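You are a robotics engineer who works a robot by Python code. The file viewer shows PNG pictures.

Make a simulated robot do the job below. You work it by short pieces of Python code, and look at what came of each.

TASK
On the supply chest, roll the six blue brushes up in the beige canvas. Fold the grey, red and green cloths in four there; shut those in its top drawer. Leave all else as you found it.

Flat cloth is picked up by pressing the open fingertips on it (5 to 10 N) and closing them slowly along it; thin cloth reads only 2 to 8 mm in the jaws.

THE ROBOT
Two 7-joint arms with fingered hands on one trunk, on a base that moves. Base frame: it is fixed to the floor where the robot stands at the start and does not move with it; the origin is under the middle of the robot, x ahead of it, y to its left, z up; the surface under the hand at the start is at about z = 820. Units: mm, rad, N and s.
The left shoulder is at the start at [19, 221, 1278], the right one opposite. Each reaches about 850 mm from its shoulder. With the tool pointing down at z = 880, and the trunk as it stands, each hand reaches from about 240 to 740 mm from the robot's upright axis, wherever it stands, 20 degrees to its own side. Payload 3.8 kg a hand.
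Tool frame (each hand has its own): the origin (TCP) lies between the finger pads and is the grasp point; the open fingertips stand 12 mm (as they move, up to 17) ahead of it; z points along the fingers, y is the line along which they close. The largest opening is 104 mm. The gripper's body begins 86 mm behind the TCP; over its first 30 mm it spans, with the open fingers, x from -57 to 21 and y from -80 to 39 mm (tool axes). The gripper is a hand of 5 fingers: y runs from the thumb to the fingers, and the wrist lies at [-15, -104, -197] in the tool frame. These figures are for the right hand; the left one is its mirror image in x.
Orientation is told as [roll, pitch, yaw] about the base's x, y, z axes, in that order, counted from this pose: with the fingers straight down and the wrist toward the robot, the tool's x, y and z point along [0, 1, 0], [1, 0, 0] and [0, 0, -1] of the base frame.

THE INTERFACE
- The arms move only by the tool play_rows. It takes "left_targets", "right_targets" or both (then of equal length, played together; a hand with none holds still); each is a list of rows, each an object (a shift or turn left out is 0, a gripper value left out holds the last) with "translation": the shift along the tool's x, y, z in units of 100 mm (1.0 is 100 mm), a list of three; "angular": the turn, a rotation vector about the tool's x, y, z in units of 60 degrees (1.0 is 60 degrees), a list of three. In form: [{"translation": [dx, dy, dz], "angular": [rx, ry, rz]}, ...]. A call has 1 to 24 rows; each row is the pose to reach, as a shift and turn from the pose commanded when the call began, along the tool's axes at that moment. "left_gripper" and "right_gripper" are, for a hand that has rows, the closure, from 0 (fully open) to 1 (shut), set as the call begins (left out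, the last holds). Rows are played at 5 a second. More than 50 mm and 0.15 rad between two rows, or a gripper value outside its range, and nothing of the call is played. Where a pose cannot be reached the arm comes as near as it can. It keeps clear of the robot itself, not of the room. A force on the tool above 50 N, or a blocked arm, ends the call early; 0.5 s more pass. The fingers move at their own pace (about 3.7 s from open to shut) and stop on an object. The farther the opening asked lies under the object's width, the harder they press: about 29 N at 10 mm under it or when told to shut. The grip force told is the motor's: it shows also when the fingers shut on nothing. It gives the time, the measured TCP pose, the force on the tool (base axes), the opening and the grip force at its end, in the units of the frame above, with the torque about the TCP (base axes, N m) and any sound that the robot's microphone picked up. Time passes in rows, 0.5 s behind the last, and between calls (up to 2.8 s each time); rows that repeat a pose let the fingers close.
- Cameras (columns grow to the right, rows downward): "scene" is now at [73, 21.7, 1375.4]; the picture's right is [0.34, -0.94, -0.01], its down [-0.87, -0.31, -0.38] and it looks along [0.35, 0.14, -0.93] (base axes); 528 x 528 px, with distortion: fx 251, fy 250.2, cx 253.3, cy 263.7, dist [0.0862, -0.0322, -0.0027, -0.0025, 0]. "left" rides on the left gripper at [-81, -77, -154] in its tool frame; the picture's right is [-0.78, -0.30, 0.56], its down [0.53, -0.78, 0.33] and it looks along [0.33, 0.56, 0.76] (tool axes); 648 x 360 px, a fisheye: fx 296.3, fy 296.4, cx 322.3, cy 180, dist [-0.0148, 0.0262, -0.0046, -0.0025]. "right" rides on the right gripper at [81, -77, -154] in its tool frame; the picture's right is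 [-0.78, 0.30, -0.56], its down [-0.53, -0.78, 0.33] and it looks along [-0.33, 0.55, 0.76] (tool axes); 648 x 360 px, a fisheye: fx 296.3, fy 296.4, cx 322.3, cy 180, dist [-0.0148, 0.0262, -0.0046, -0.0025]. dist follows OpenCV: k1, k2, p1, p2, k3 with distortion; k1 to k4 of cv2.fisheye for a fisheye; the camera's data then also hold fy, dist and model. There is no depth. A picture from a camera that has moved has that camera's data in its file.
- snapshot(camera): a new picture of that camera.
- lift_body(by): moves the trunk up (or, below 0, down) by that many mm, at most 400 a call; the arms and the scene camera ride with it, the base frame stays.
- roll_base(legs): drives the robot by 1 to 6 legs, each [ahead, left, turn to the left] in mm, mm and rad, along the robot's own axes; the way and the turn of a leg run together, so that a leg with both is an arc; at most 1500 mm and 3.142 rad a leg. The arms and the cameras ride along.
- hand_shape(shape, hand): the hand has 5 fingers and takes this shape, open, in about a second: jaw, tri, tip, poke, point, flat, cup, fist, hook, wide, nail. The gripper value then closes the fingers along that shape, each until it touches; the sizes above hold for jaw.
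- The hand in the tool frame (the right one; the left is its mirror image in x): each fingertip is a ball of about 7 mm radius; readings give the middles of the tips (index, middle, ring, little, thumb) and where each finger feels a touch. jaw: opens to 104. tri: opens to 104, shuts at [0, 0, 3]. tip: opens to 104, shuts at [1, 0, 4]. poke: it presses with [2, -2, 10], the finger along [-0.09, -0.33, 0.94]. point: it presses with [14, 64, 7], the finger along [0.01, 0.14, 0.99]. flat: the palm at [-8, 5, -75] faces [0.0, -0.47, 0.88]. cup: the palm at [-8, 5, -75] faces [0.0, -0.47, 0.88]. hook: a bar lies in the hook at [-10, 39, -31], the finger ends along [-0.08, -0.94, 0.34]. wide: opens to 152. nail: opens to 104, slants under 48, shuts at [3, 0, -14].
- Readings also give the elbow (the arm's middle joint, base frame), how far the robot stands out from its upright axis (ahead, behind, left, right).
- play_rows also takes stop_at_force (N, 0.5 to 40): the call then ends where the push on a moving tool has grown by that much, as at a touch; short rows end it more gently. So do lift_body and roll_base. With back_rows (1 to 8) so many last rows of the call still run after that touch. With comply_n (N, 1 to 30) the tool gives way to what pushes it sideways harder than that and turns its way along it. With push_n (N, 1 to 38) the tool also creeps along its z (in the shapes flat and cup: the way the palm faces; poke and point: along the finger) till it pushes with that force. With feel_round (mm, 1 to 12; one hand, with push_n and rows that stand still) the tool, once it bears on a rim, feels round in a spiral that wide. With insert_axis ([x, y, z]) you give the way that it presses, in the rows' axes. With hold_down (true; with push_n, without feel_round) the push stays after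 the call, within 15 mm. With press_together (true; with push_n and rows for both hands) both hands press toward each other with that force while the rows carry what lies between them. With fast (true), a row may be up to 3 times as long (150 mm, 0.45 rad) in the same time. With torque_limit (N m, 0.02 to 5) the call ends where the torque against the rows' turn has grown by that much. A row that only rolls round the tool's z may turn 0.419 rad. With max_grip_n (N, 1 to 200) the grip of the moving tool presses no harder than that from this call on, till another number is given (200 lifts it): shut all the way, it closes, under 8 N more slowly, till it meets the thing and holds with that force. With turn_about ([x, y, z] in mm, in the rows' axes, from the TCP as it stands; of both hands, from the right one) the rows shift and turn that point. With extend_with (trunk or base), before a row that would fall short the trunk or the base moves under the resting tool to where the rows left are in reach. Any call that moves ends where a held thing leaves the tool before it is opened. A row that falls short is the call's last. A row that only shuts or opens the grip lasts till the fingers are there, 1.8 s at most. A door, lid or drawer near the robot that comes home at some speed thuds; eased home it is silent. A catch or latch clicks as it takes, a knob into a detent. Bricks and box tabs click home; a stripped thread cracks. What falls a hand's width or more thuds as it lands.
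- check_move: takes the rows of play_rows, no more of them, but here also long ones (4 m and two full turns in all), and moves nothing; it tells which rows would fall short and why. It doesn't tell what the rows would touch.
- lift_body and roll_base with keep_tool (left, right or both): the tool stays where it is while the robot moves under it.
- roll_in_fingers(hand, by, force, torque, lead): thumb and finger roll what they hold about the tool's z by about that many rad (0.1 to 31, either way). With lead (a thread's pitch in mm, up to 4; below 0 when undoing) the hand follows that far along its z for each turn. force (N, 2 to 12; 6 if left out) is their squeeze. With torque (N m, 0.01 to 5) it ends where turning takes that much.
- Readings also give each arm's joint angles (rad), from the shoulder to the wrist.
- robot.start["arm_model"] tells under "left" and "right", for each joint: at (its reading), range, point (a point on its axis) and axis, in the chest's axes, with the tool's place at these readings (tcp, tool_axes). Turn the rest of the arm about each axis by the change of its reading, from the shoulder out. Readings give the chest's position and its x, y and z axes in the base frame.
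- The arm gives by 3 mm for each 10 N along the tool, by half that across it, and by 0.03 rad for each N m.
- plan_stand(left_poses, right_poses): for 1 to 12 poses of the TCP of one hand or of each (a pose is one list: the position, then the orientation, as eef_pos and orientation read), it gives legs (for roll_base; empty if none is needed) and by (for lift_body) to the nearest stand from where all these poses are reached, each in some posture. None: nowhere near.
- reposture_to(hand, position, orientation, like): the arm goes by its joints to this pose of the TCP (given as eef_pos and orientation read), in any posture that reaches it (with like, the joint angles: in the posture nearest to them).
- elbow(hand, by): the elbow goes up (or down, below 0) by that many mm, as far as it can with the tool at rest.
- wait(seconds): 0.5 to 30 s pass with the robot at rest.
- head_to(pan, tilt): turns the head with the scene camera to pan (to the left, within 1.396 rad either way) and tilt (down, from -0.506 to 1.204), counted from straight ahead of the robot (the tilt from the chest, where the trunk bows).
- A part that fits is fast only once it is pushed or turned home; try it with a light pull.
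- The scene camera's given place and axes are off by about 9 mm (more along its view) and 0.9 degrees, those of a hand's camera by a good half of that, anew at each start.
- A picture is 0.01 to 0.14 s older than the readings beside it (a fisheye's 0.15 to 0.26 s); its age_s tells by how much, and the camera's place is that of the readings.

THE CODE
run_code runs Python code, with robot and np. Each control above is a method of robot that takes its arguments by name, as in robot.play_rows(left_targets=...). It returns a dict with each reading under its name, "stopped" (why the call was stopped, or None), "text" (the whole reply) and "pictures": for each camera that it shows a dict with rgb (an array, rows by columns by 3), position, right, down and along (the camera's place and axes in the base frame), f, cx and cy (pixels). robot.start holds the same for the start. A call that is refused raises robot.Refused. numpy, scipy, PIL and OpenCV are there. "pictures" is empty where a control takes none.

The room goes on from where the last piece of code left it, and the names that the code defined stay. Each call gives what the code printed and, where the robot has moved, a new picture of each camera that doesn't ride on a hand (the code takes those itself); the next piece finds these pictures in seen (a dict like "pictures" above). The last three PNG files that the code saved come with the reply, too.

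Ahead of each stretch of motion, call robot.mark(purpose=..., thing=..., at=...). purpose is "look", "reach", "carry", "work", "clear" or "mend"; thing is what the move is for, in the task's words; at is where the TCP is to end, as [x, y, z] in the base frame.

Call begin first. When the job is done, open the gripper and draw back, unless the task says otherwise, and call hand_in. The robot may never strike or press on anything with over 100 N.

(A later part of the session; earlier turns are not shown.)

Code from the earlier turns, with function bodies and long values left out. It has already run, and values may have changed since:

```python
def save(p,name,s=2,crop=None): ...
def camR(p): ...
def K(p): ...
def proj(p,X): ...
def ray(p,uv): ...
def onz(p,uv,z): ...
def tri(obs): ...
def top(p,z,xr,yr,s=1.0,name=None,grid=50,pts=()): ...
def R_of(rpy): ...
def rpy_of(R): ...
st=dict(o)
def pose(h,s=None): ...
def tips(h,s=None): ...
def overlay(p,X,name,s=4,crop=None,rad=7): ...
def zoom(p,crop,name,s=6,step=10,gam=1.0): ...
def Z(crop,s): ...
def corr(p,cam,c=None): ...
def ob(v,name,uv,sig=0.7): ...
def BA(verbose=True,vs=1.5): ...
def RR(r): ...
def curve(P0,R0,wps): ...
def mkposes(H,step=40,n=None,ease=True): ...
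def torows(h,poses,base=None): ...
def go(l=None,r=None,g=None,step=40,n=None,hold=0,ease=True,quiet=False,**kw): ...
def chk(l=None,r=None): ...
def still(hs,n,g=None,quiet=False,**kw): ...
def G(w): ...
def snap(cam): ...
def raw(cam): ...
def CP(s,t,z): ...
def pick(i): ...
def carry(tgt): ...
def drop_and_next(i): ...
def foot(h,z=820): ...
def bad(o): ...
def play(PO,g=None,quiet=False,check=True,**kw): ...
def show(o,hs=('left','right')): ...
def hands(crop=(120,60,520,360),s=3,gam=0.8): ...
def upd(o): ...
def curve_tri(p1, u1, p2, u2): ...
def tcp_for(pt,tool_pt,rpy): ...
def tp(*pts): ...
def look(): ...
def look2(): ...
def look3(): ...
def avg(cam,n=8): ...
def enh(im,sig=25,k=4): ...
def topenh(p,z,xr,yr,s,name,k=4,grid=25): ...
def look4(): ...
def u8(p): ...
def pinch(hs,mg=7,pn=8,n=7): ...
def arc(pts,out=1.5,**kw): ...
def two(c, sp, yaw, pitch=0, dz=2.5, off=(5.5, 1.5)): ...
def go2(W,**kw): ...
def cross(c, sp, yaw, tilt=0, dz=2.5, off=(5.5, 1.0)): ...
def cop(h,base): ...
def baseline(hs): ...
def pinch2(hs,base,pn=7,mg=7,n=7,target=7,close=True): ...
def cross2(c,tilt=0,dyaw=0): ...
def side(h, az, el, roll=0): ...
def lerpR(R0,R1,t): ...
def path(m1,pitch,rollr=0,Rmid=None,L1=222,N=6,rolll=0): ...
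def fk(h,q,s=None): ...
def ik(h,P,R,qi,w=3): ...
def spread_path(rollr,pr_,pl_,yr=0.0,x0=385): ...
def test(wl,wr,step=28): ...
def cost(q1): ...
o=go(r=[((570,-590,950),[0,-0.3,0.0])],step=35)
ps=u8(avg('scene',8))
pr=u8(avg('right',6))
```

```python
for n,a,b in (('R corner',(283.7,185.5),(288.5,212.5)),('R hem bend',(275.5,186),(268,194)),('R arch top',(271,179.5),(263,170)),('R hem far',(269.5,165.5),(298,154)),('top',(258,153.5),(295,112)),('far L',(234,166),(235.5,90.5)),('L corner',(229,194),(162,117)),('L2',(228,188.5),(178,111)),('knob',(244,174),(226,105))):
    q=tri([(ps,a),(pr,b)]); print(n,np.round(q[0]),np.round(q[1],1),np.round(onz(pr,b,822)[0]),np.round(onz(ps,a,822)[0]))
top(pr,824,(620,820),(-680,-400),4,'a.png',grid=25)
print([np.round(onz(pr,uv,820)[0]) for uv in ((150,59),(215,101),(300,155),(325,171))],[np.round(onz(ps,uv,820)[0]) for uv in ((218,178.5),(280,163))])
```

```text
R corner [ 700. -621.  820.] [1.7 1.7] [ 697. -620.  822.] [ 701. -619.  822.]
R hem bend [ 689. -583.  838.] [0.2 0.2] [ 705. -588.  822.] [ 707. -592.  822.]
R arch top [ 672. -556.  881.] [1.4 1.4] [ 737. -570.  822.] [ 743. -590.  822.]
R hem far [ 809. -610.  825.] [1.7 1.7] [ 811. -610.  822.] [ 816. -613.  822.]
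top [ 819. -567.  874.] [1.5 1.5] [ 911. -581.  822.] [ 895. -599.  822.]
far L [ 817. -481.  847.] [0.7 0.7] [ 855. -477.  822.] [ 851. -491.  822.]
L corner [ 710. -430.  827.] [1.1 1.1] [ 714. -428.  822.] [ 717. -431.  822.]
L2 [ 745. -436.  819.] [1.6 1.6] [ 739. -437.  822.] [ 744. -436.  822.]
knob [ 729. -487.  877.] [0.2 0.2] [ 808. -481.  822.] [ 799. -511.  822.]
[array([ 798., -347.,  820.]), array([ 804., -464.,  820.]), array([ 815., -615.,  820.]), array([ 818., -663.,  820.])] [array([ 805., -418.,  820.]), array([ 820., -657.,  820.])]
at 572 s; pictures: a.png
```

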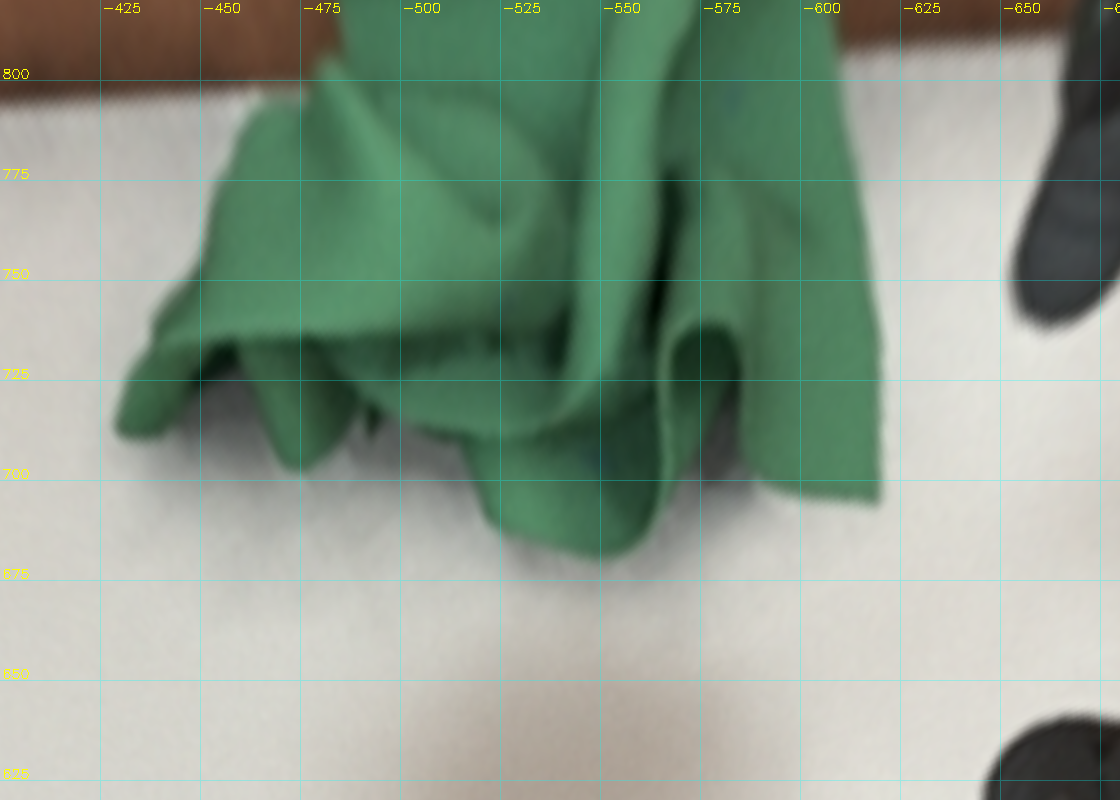

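```python
for pit in (0,-0.1,-0.2):
  for dx,dy,dz in ((0,0,0),(30,-75,0),(50,-75,0),(30,-75,-80),(0,-75,-120),(30,0,-120),(0,0,-150)):
    t=robot.check_move(right_targets=torows('right',[(np.array([726-dx,-600-dy,831.-dz]),R_of([0,pit,0.5]))]))['text'].split('\n')[0]
    print(pit,(dx,dy,dz),t[:230] if dx==0 and dy==0 and dz==0 else t[:110])
print(robot.plan_stand(right_poses=[[726,-600,831,0,-0.05,0.5]]))
```

```text
0 (0, 0, 0) right hand would fall short: row 1 (row 1: the arm is stretched; short by 61.0 mm and 0.175 rad; the last pose is in reach with the trunk moved by -250.0 mm; with extend_with the robot looks for a place from which the rows are in 
0 (30, -75, 0) right hand would fall short: row 1 (row 1: the arm is stretched; short by 29.0 mm and 0.087 rad; the last pose
0 (50, -75, 0) right hand would fall short: row 1 (row 1: the arm is stretched; short by 14.0 mm and 0.052 rad; the last pose
0 (30, -75, -80) right hand would fall short: row 1 (row 1: the arm is stretched; short by 8.0 mm and 0.035 rad; the last pose 
0 (0, -75, -120) right hand would fall short: row 1 (row 1: the arm is stretched; short by 21.0 mm and 0.07 rad; the last pose 
0 (30, 0, -120) right hand would fall short: row 1 (row 1: the arm is stretched; short by 13.0 mm and 0.052 rad; the last pose
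0 (0, 0, -150) right hand would fall short: row 1 (row 1: the arm is stretched; short by 29.0 mm and 0.105 rad; the last pose
-0.1 (0, 0, 0) right hand would fall short: row 1 (row 1: the arm is stretched; short by 57.0 mm and 0.157 rad; the last pose is in reach with the trunk moved by -250.0 mm; with extend_with the robot looks for a place from which the rows are in 
-0.1 (30, -75, 0) right hand would fall short: row 1 (row 1: the arm is stretched; short by 23.0 mm and 0.07 rad; the last pose 
-0.1 (50, -75, 0) right hand would fall short: row 1 (row 1: the arm is stretched; short by 7.0 mm and 0.017 rad; the last pose 
-0.1 (30, -75, -80) every row is in reach
-0.1 (0, -75, -120) right hand would fall short: row 1 (row 1: the arm is stretched; short by 13.0 mm and 0.035 rad; the last pose
-0.1 (30, 0, -120) right hand would fall short: row 1 (row 1: the arm is stretched; short by 7.0 mm and 0.035 rad; the last pose 
-0.1 (0, 0, -150) right hand would fall short: row 1 (row 1: the arm is stretched; short by 22.0 mm and 0.07 rad; the last pose 
-0.2 (0, 0, 0) right hand would fall short: row 1 (row 1: the arm is stretched; short by 54.0 mm and 0.14 rad; the last pose is in reach with the trunk moved by -200.0 mm; with extend_with the robot looks for a place from which the rows are in r
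-0.2 (30, -75, 0) right hand would fall short: row 1 (row 1: the arm is stretched; short by 18.0 mm and 0.052 rad; the last pose
-0.2 (50, -75, 0) every row is in reach
-0.2 (30, -75, -80) every row is in reach
-0.2 (0, -75, -120) right hand would fall short: row 1 (row 1: the arm is stretched; short by 5.0 mm and 0.017 rad; the last pose 
-0.2 (30, 0, -120) every row is in reach
-0.2 (0, 0, -150) right hand would fall short: row 1 (row 1: the arm is stretched; short by 17.0 mm and 0.052 rad; the last pose
{'stopped': None, 'text': 'legs: [[0.0, -75.0, 0.0], [0.0, 0.0, 0.262]]\nby: -300.0', 'legs': [[0.0, -75.0, 0.0], [0.0, 0.0, 0.262]], 'by': -300.0, 'pictures': {}}
at 572 s; pictures: scene
```

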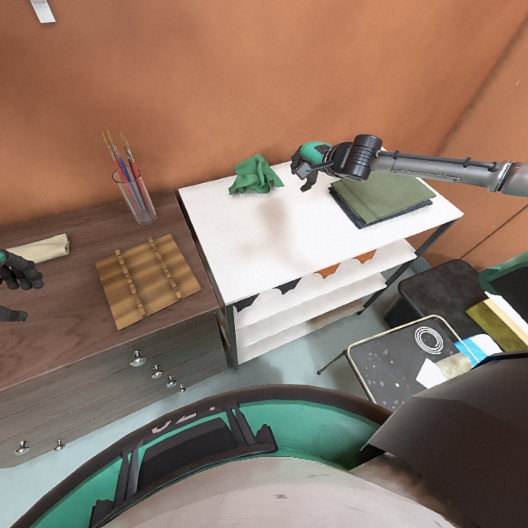

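```python
pl=u8(avg('left',3)); zoom(pl,(324,0,648,360),'a.png',3,20,0.8)
zoom(ps,(200,250,480,420),'b.png',4,20,0.9)
print(np.round(onz(ps,(318.5,373.5),0)),np.round(onz(ps,(237,369),0)))
for z in (500,600,700): print(z,np.round(onz(ps,(347,348),z)),np.round(onz(ps,(438,315),z)))
```

```text
[[ 198. -708.    0.]] [[ 356. -321.    0.]]
500 [[ 197. -683.  500.]] [[  195. -1066.   500.]]
600 [[ 184. -636.  600.]] [[ 183. -976.  600.]]
700 [[ 171. -590.  700.]] [[ 170. -887.  700.]]
at 572 s; pictures: a.png, b.png
```

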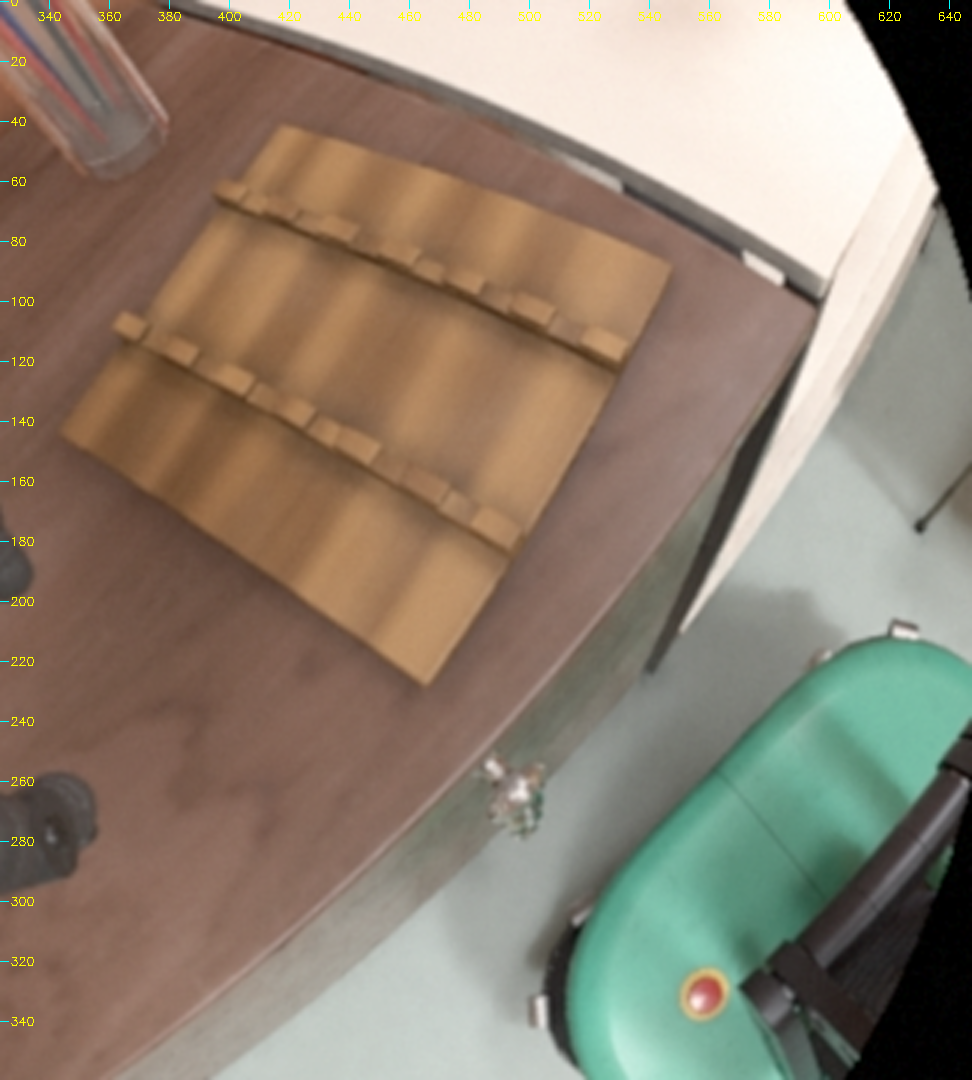

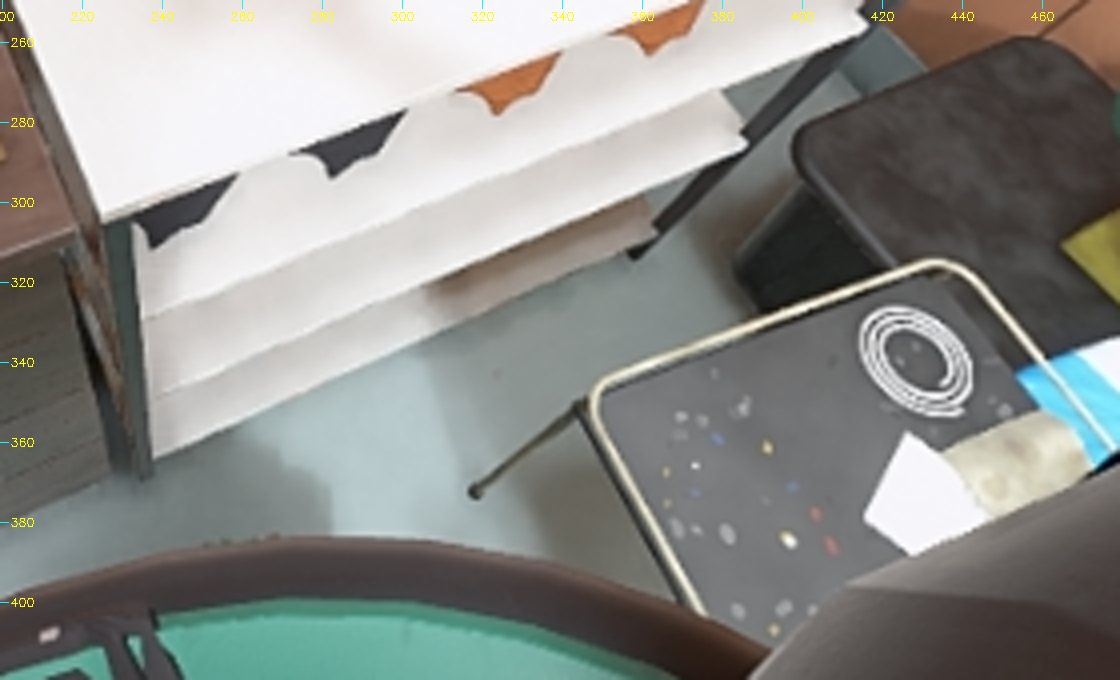

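```python
for uv in ((563,257),(597,217),(624,208),(516,303),(502,336),(630,175),(540,223)):
    print(uv,[np.round(onz(pl,uv,z)[0]) for z in (0,100,200,280)])
```

```text
(563, 257) [array([ 204., -293.,    0.]), array([ 211., -273.,  100.]), array([ 219., -253.,  200.]), array([ 225., -237.,  280.])]
(597, 217) [array([ 207., -492.,    0.]), array([ 214., -455.,  100.]), array([ 221., -418.,  200.]), array([ 227., -388.,  280.])]
(624, 208) [array([ 143., -599.,    0.]), array([ 156., -552.,  100.]), array([ 169., -506.,  200.]), array([ 179., -468.,  280.])]
(516, 303) [array([201., -58.,   0.]), array([209., -58., 100.]), array([217., -58., 200.]), array([223., -59., 280.])]
(502, 336) [array([137.,  53.,   0.]), array([150.,  43., 100.]), array([164.,  33., 200.]), array([175.,  25., 280.])]
(630, 175) [array([ 200., -718.,    0.]), array([ 208., -662.,  100.]), array([ 216., -605.,  200.]), array([ 222., -559.,  280.])]
(540, 223) [array([ 357., -314.,    0.]), array([ 352., -292.,  100.]), array([ 346., -270.,  200.]), array([ 341., -253.,  280.])]
at 572 s; pictures: none, as the robot has not moved
```

```python
for dz in (0,-40,-70,-100):
    t=robot.check_move(right_targets=torows('right',[(np.array([726-48,-600+85,829.-dz]),R_of([0,0,0.5]))]))['text'].split('\n')[0]; print(dz,t[:110])
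    if 'every' in t: break
DZ=dz-10
robot.mark(purpose='reach',thing='green cloth',at=[726,-600,835])
o=upd(robot.roll_base(legs=[[48,-85,0]])); print(st['robot x, y, heading'],o['stopped'],st['right_eef_pos'])
print(DZ)
```

```text
0 right hand would fall short: row 1 (row 1: the arm is stretched; short by 15.0 mm and 0.052 rad; the last pose
-40 every row is in reach
[43.4, -330.2, -0.004] None [617.7, -677.1, 949.8]
-50
at 574 s; pictures: scene
```

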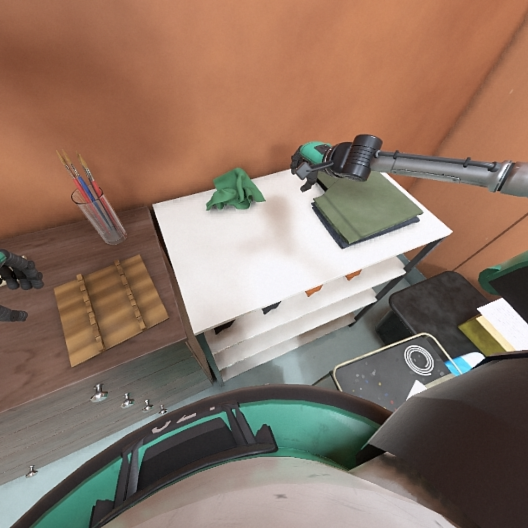

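```python
o=upd(robot.lift_body(by=-50)); show(o)
prA=u8(avg('right',4))
o=go(r=[((690,-625,895),[0,-0.1,0.35]),((722,-604,868),[0,0,0.5])],step=25,g=G(38))
pr=u8(avg('right',4)); zoom(pr,(220,120,400,330),'b.png',5,20,0.8); zoom(prA,(100,60,340,260),'c.png',4,20,0.8)
top(pr,822,(670,800),(-660,-540),7,'a.png',grid=25,pts=tips('right'))
```

```text
t 575.1 stopped: None
  left [430.9, -89.0, 951.8] [0.0, -0.006, -0.209] F [0.3, 0.2, -0.1] w 39.8 ff 0.1
  right [617.2, -676.9, 900.3] [-0.002, -0.299, 0.002] F [0.1, -1.0, -1.2] w 40.6 ff 0.1
t 577.5 stopped: None
  right [722.3, -603.6, 868.0] [0.0, -0.002, 0.499] F [0.4, -0.7, -0.1] w 38.9 ff 0.1
at 577 s; pictures: scene, b.png, c.png, a.png
```

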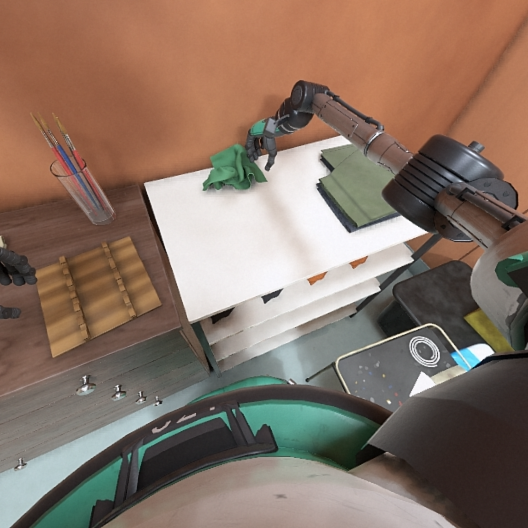

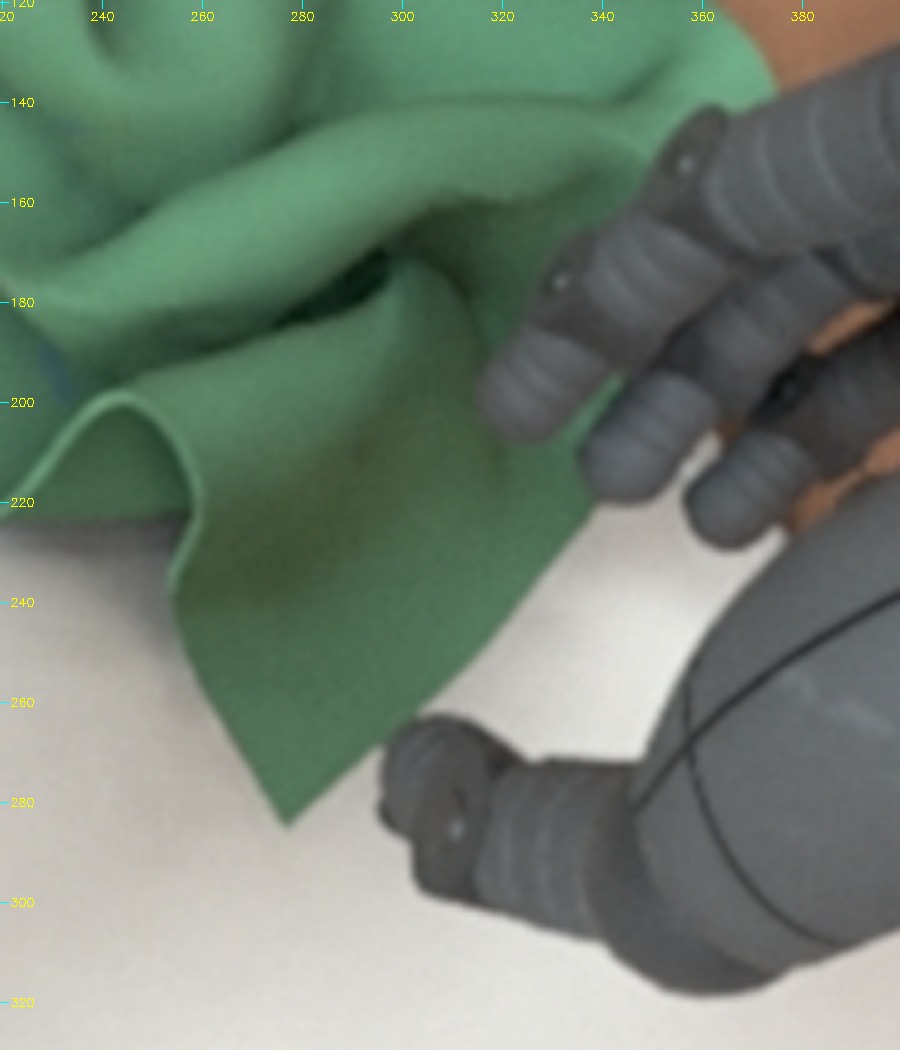

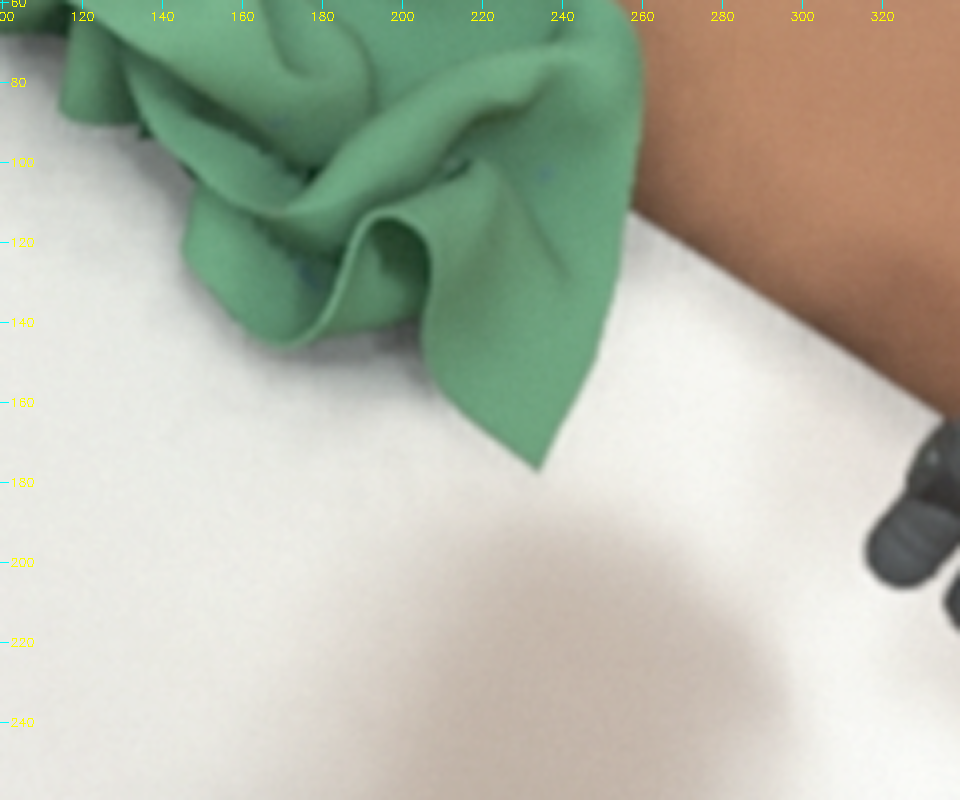

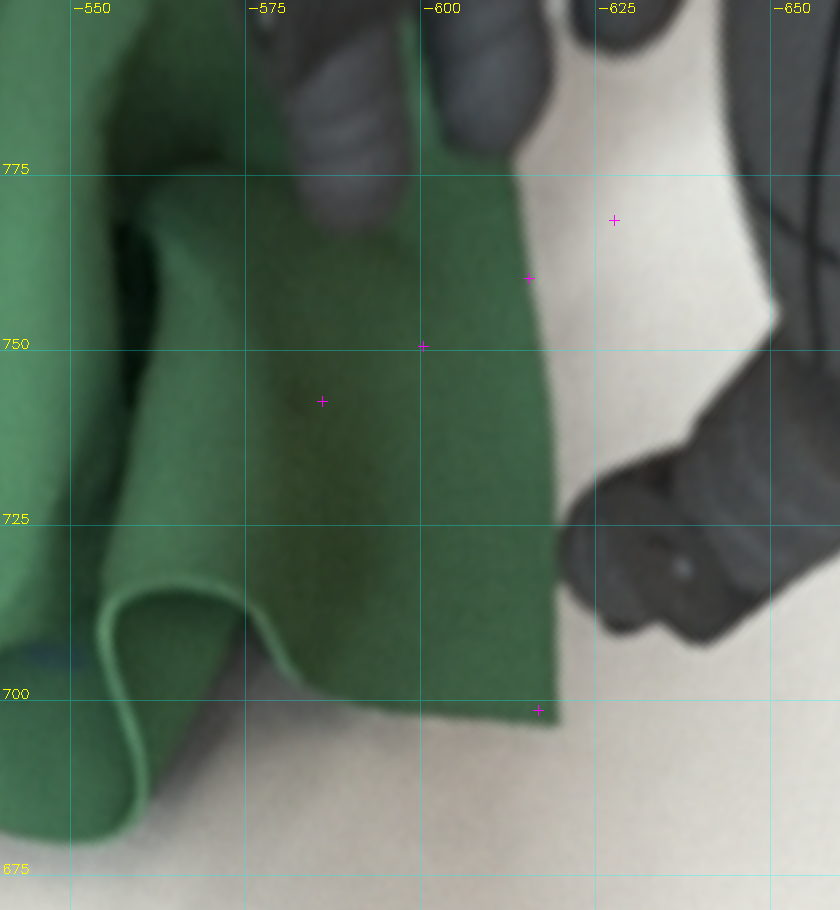

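```python
print(tri([(prA,(234,177)),(pr,(277,285))]))
B=baseline(('right',))
o=go(r=[((727,-600,850),[0,0,0.5]),((728.5,-598.5,836),[0,0,0.5])],step=12)
o=pinch2(('right',),B)
if st['right_finger_force']<6: o=still(('right',),2,push_n=7)
print(st['right_fingertips'])
o=go(r=[((718,-605,880),[0,-0.05,0.45])],step=16)
pr=raw('right'); zoom(pr,(200,120,400,330),'b.png',5,20,0.8)
```

```text
(array([ 697.329, -620.882,  820.914]), [0.7728369955703599, 0.7728369955704718])
t 579.2 stopped: None
  right [729.2, -599.7, 835.6] [0.001, -0.002, 0.498] F [0.4, -0.7, -0.3] w 38.9 ff 0.2
right z 829.3 cop y -22 x 1 Fz 6.4 dpitch 0.030
t 582.2 stopped: None
  right [730.0, -599.3, 829.7] [-0.003, 0.024, 0.497] F [-0.2, -0.4, 8.0] w 0.0 ff 1.1
  * right_mean force [1.55, -0.27, 7.04]
t 582.9 stopped: None
  right [730.5, -599.2, 830.2] [-0.003, 0.026, 0.498] F [1.4, -1.4, 6.9] w 0.0 ff 7.5
  * right_mean force [1.41, -1.12, 7.68]
[[6.3, 2.0, 4.3], [-10.9, 2.2, 4.0], [-27.4, -0.4, 0.6], [-43.5, 1.8, -11.9], [0.2, -10.7, 3.3]]
t 584.5 stopped: None
  right [716.5, -605.5, 875.9] [0.002, -0.042, 0.45] F [0.5, -0.8, -0.7] w 0.0 ff 6.5
at 584 s; pictures: scene, b.png
```

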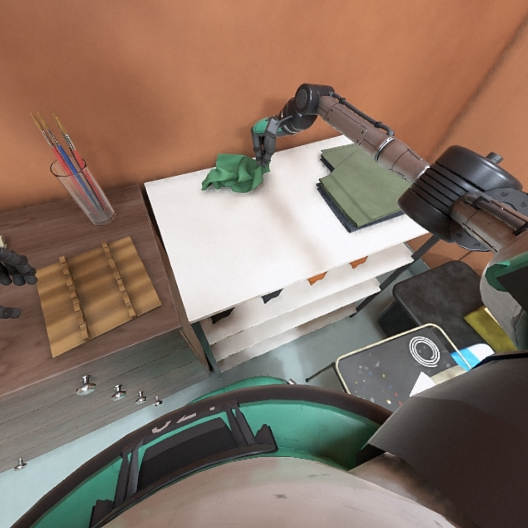

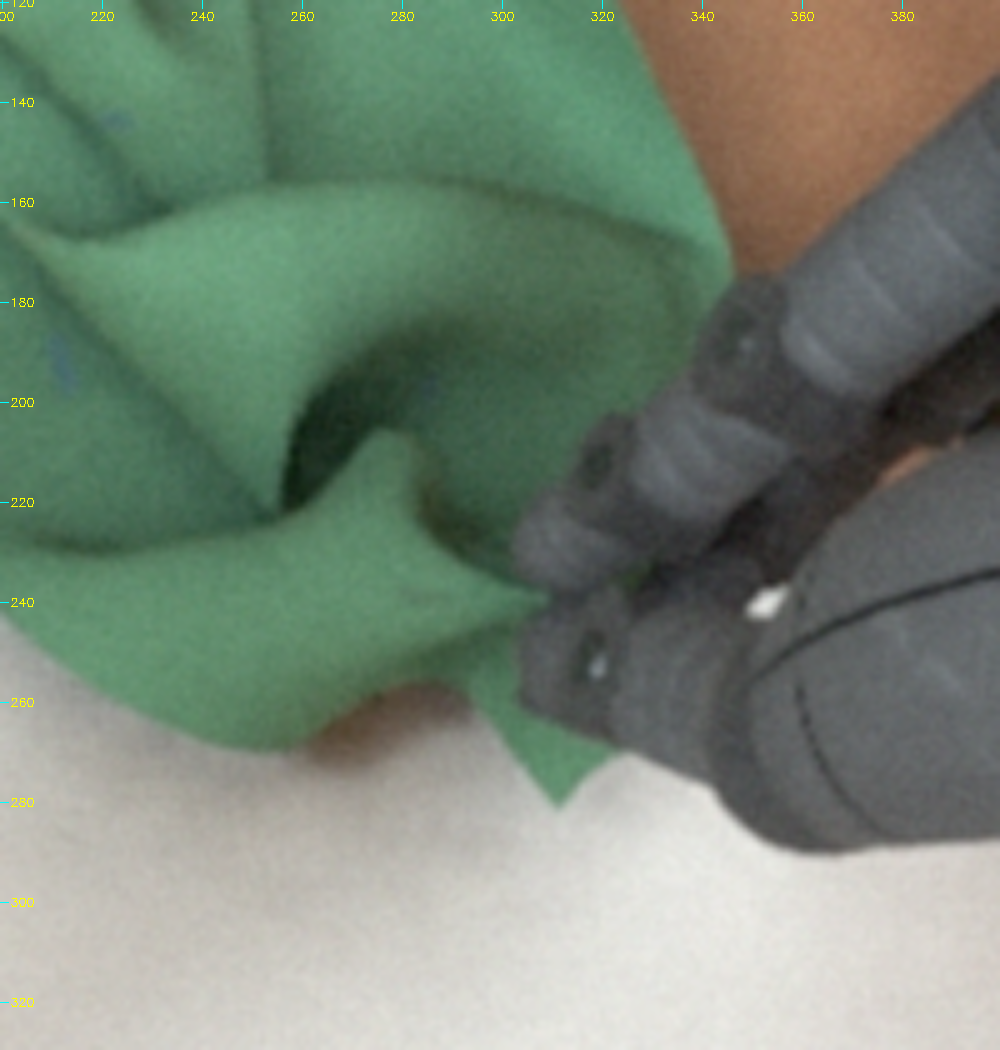

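```python
robot.mark(purpose='carry',thing='green cloth',at=[445,70,1190])
o=go(r=[((670,-590,980),[0,-0.15,0.35]),((590,-520,1100),[0.05,-0.15,0.2]),((500,-400,1145),[0.2,-0.1,0.05])],step=32)
o=upd(robot.lift_body(by=50)); show(o)
ps=raw('scene'); zoom(ps,(120,20,400,300),'c.png',3,20,0.9)
```

```text
t 588.3 stopped: None
  right [498.4, -401.4, 1144.9] [0.202, -0.105, 0.054] F [0.0, -1.0, -1.0] w 0.0 ff 7.2
t 589.6 stopped: None
  left [431.7, -88.8, 999.9] [-0.002, -0.002, -0.209] F [0.1, 0.5, 0.1] w 39.8 ff 0.0
  right [499.3, -401.4, 1193.6] [0.204, -0.103, 0.056] F [0.1, -1.0, -1.1] w 0.0 ff 6.8
at 590 s; pictures: scene, c.png
```

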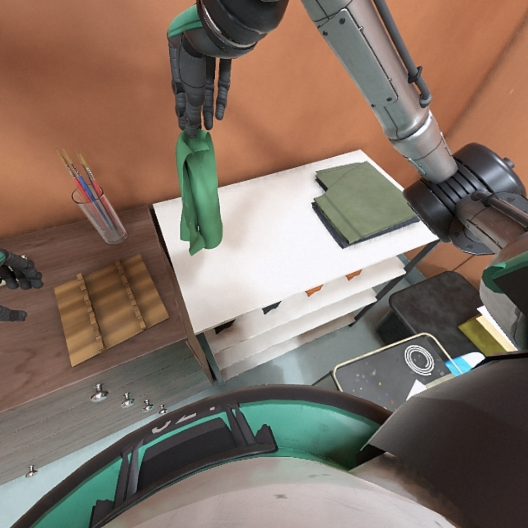

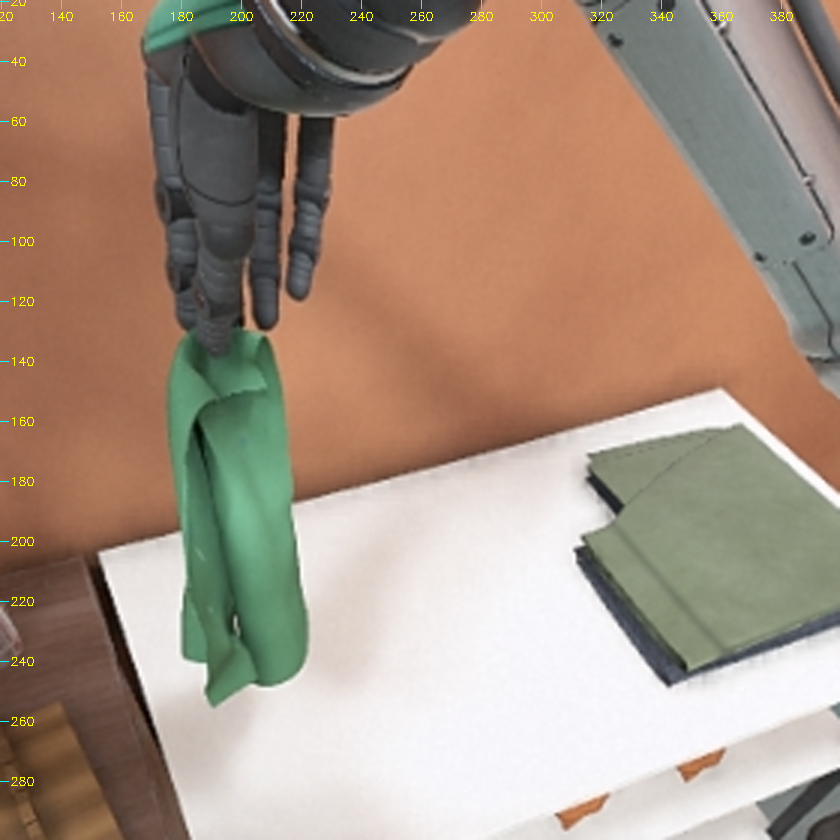

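```python
o=upd(robot.roll_base(legs=[[-48,468,0]])); print(st['robot x, y, heading'],o['stopped'])
o=upd(robot.head_to(pan=0.1,tilt=1.15))
robot.mark(purpose='reach',thing='green cloth',at=[410,235,990])
R=side('left',-1.3,0.35)
o=go(l=[((405,235,990),R)],g={'left':G(40)},step=35)
ps=u8(avg('scene',6)); zoom(ps,(250,30,380,230),'b.png',5,10,0.9)
pl=u8(avg('left',6)); zoom(pl,(330,60,648,360),'a.png',3,20,0.8)
pr=u8(avg('right',6)); zoom(pr,(150,160,400,360),'c.png',4,20,0.8); print(pose('right')[0])
```

```text
[-1.8, 141.2, 0.004] None
t 607.8 stopped: None
  left [404.2, 233.7, 990.8] [-1.22, -0.003, 0.271] F [0.2, -0.3, -0.7] w 39.8 ff 0.0
[ 451.2   70.4 1194.5]
at 608 s; pictures: scene, b.png, a.png, c.png
```

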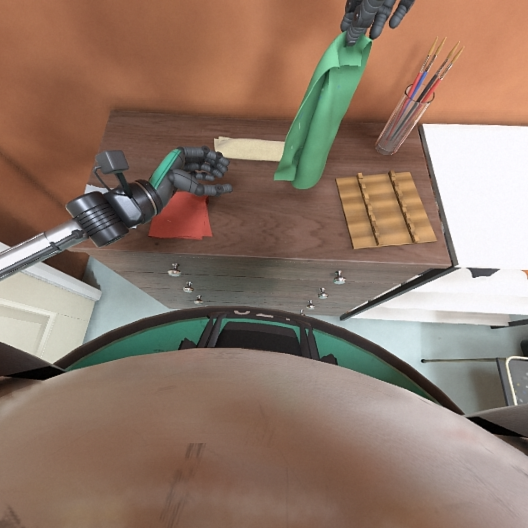

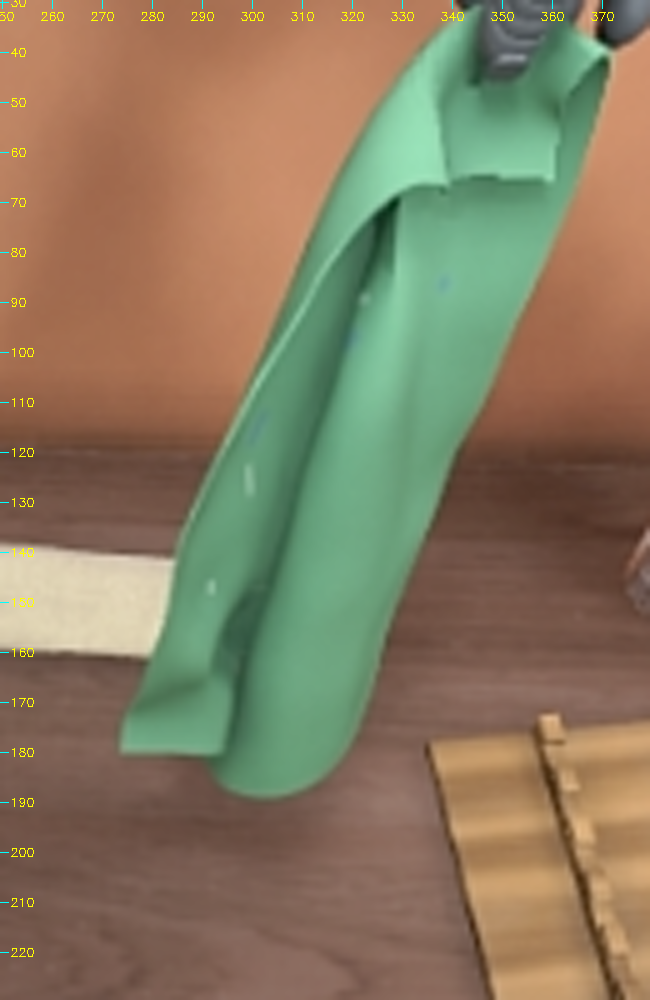

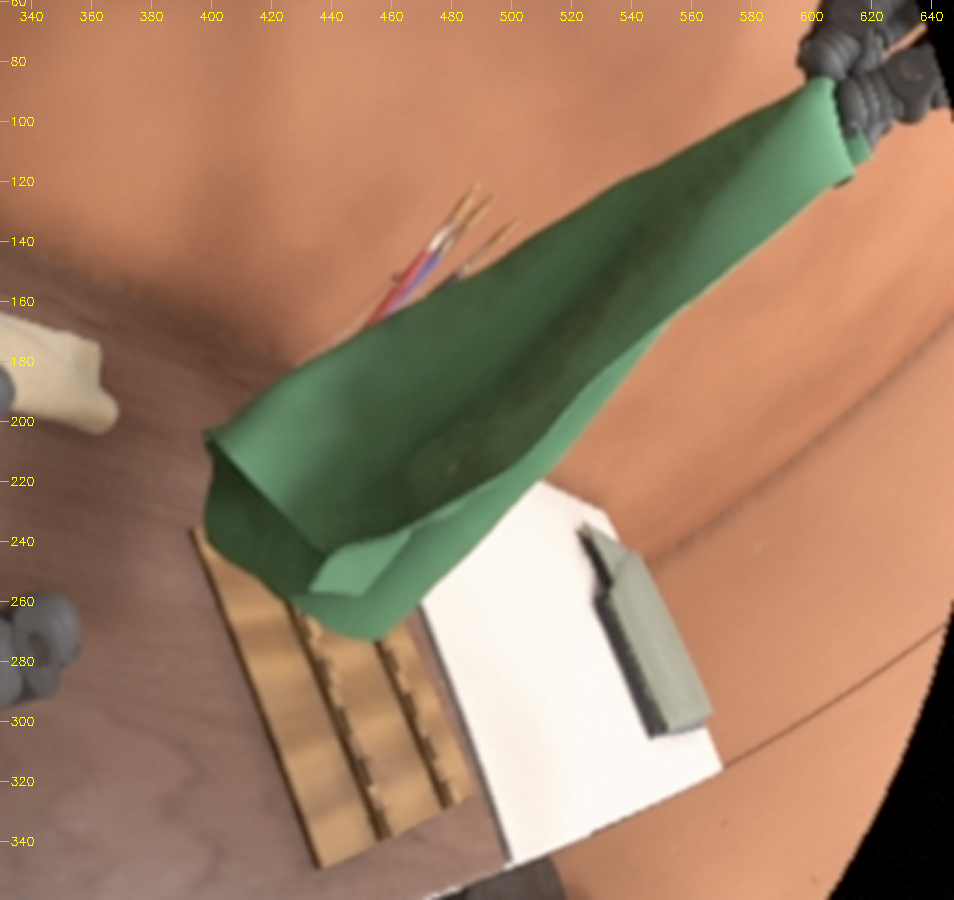

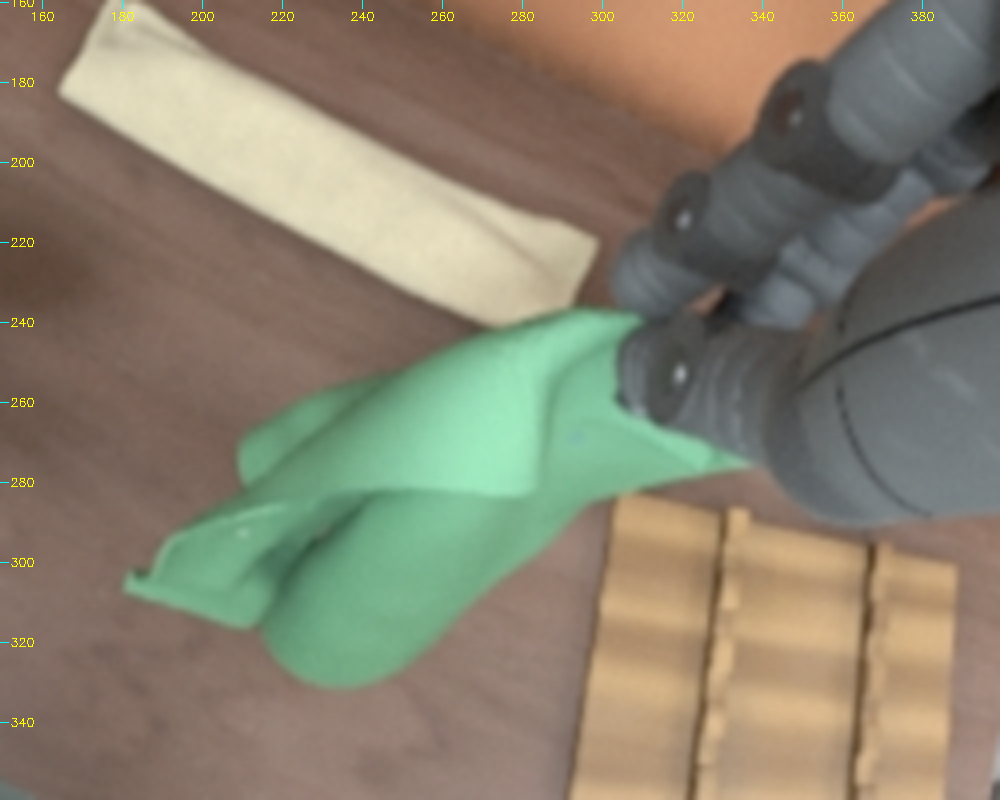

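```python
zoom(pl,(385,190,505,290),'a.png',9,10,0.8); zoom(ps,(262,130,325,195),'b.png',14,5,0.9); zoom(pr,(170,260,260,335),'c.png',10,10,0.8)
q=tri([(ps,(273.5,180)),(pl,(433,257)),(pr,(180,306))]); print(q,np.linalg.norm(q[0]-pose('right')[0]))
for a,b in (((273.5,180),(180,306)),((294,180),(212,316)),((277,170),(184,302)),((284.5,145),(191,294))):
    q=tri([(ps,a),(pr,b)]); print(q,np.round(proj(pl,q[0][None]+[5.5,1.5,2.5])))
print('flap',tri([(ps,(360.5,66)),(pr,(327,277))]))
```

```text
(array([395.226, 139.891, 996.831]), [2.030833442661552, 1.6629073709390785, 0.6489826457177987]) 216.8756342400915
(array([395.986, 140.104, 993.   ]), [0.583773882809328, 0.5837738828094249]) [[427. 253.]]
(array([404.766, 101.946, 987.878]), [0.9102616258099329, 0.9102616258099024]) [[447. 254.]]
(array([ 399.744,  136.389, 1014.862]), [0.8810449071195532, 0.881044907119539]) [[449. 235.]]
(array([ 403.228,  130.267, 1065.986]), [1.2107903483337477, 1.210790348333768]) [[502. 195.]]
flap (array([ 444.141,   46.631, 1156.944]), [0.18819904444963337, 0.18819904444965538])
at 608 s; pictures: a.png, b.png, c.png
```

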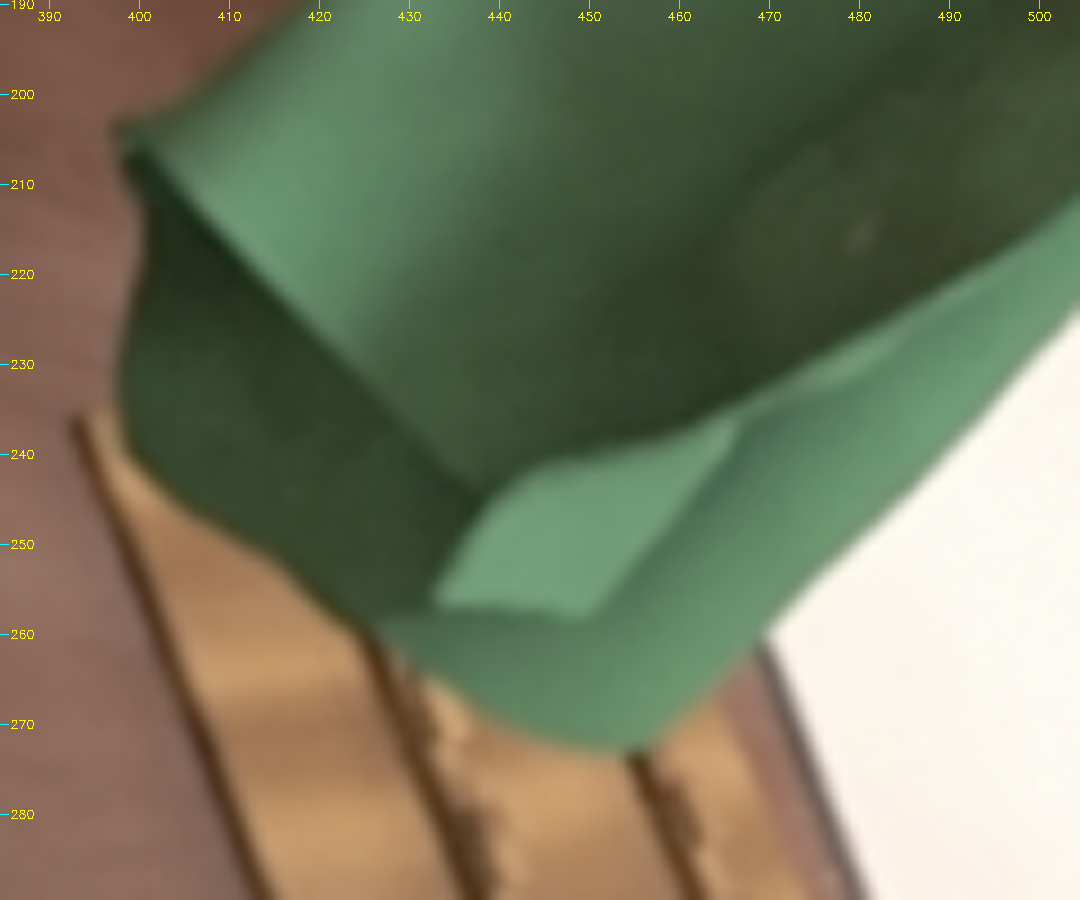

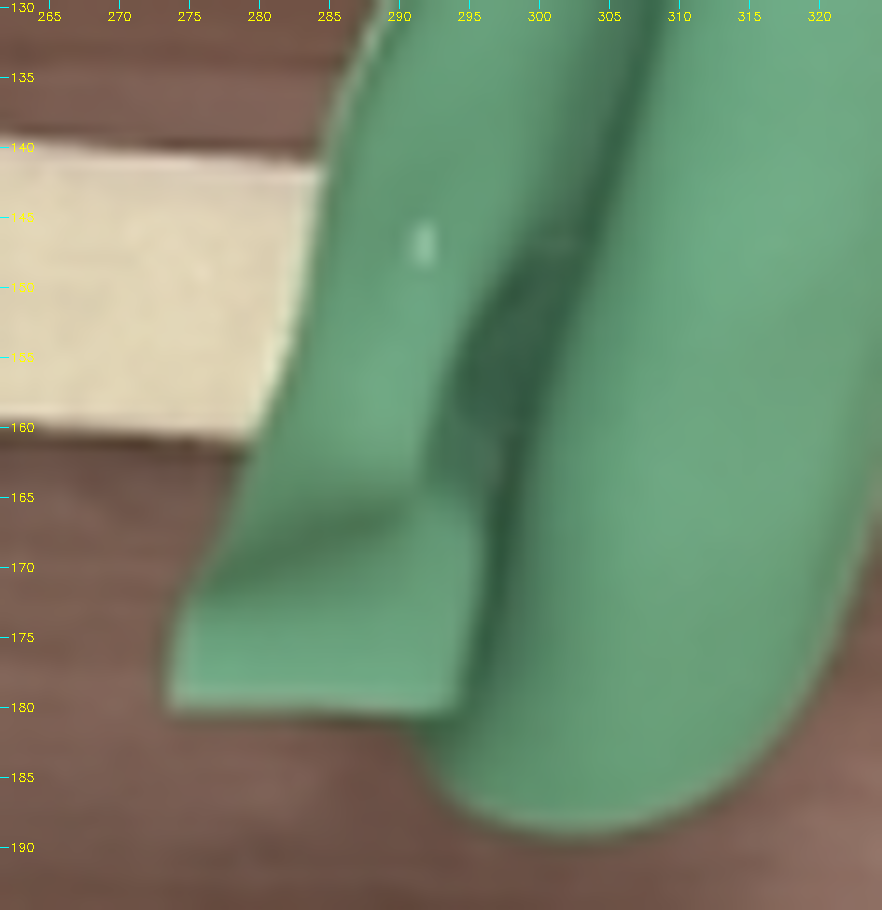

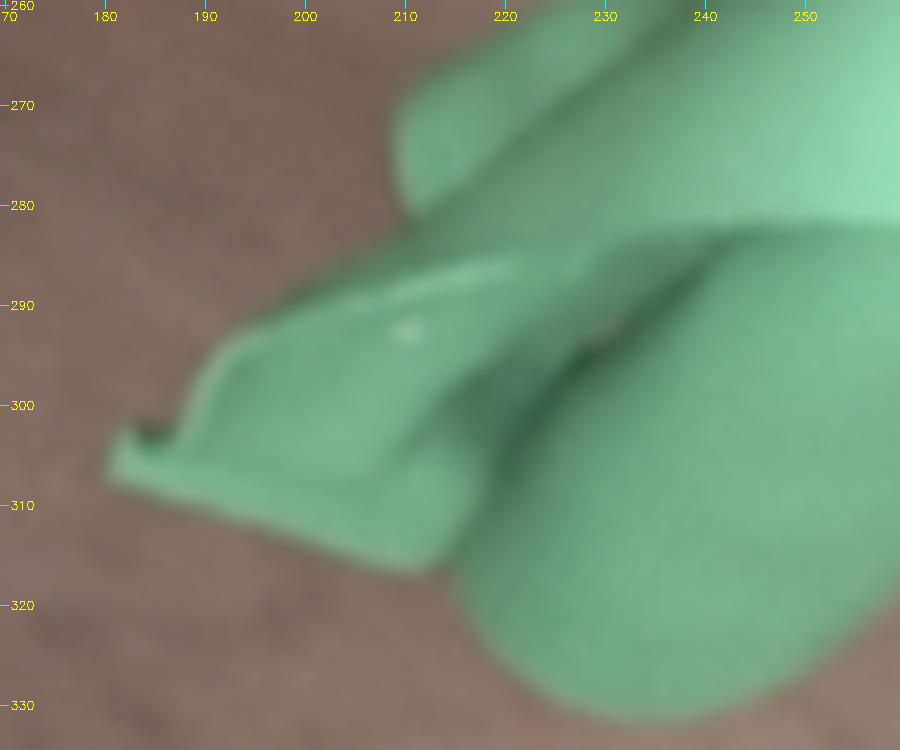

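```python
R=side('left',-1.45,0.22)
robot.mark(purpose='reach',thing='green cloth',at=[401,131,1007])
o=go(l=[((396,178,1010),R),((401,131,1007),R)],step=22)
pl=raw('left'); zoom(pl,(260,120,480,320),'a.png',4,10,0.7)
ps=raw('scene'); zoom(ps,(220,120,330,210),'b.png',8,10,1.0)
```

```text
t 610.7 stopped: None
  left [401.6, 132.2, 1006.3] [-1.351, 0.005, 0.12] F [0.2, -0.3, -0.7] w 39.8 ff 0.0
at 611 s; pictures: scene, a.png, b.png
```

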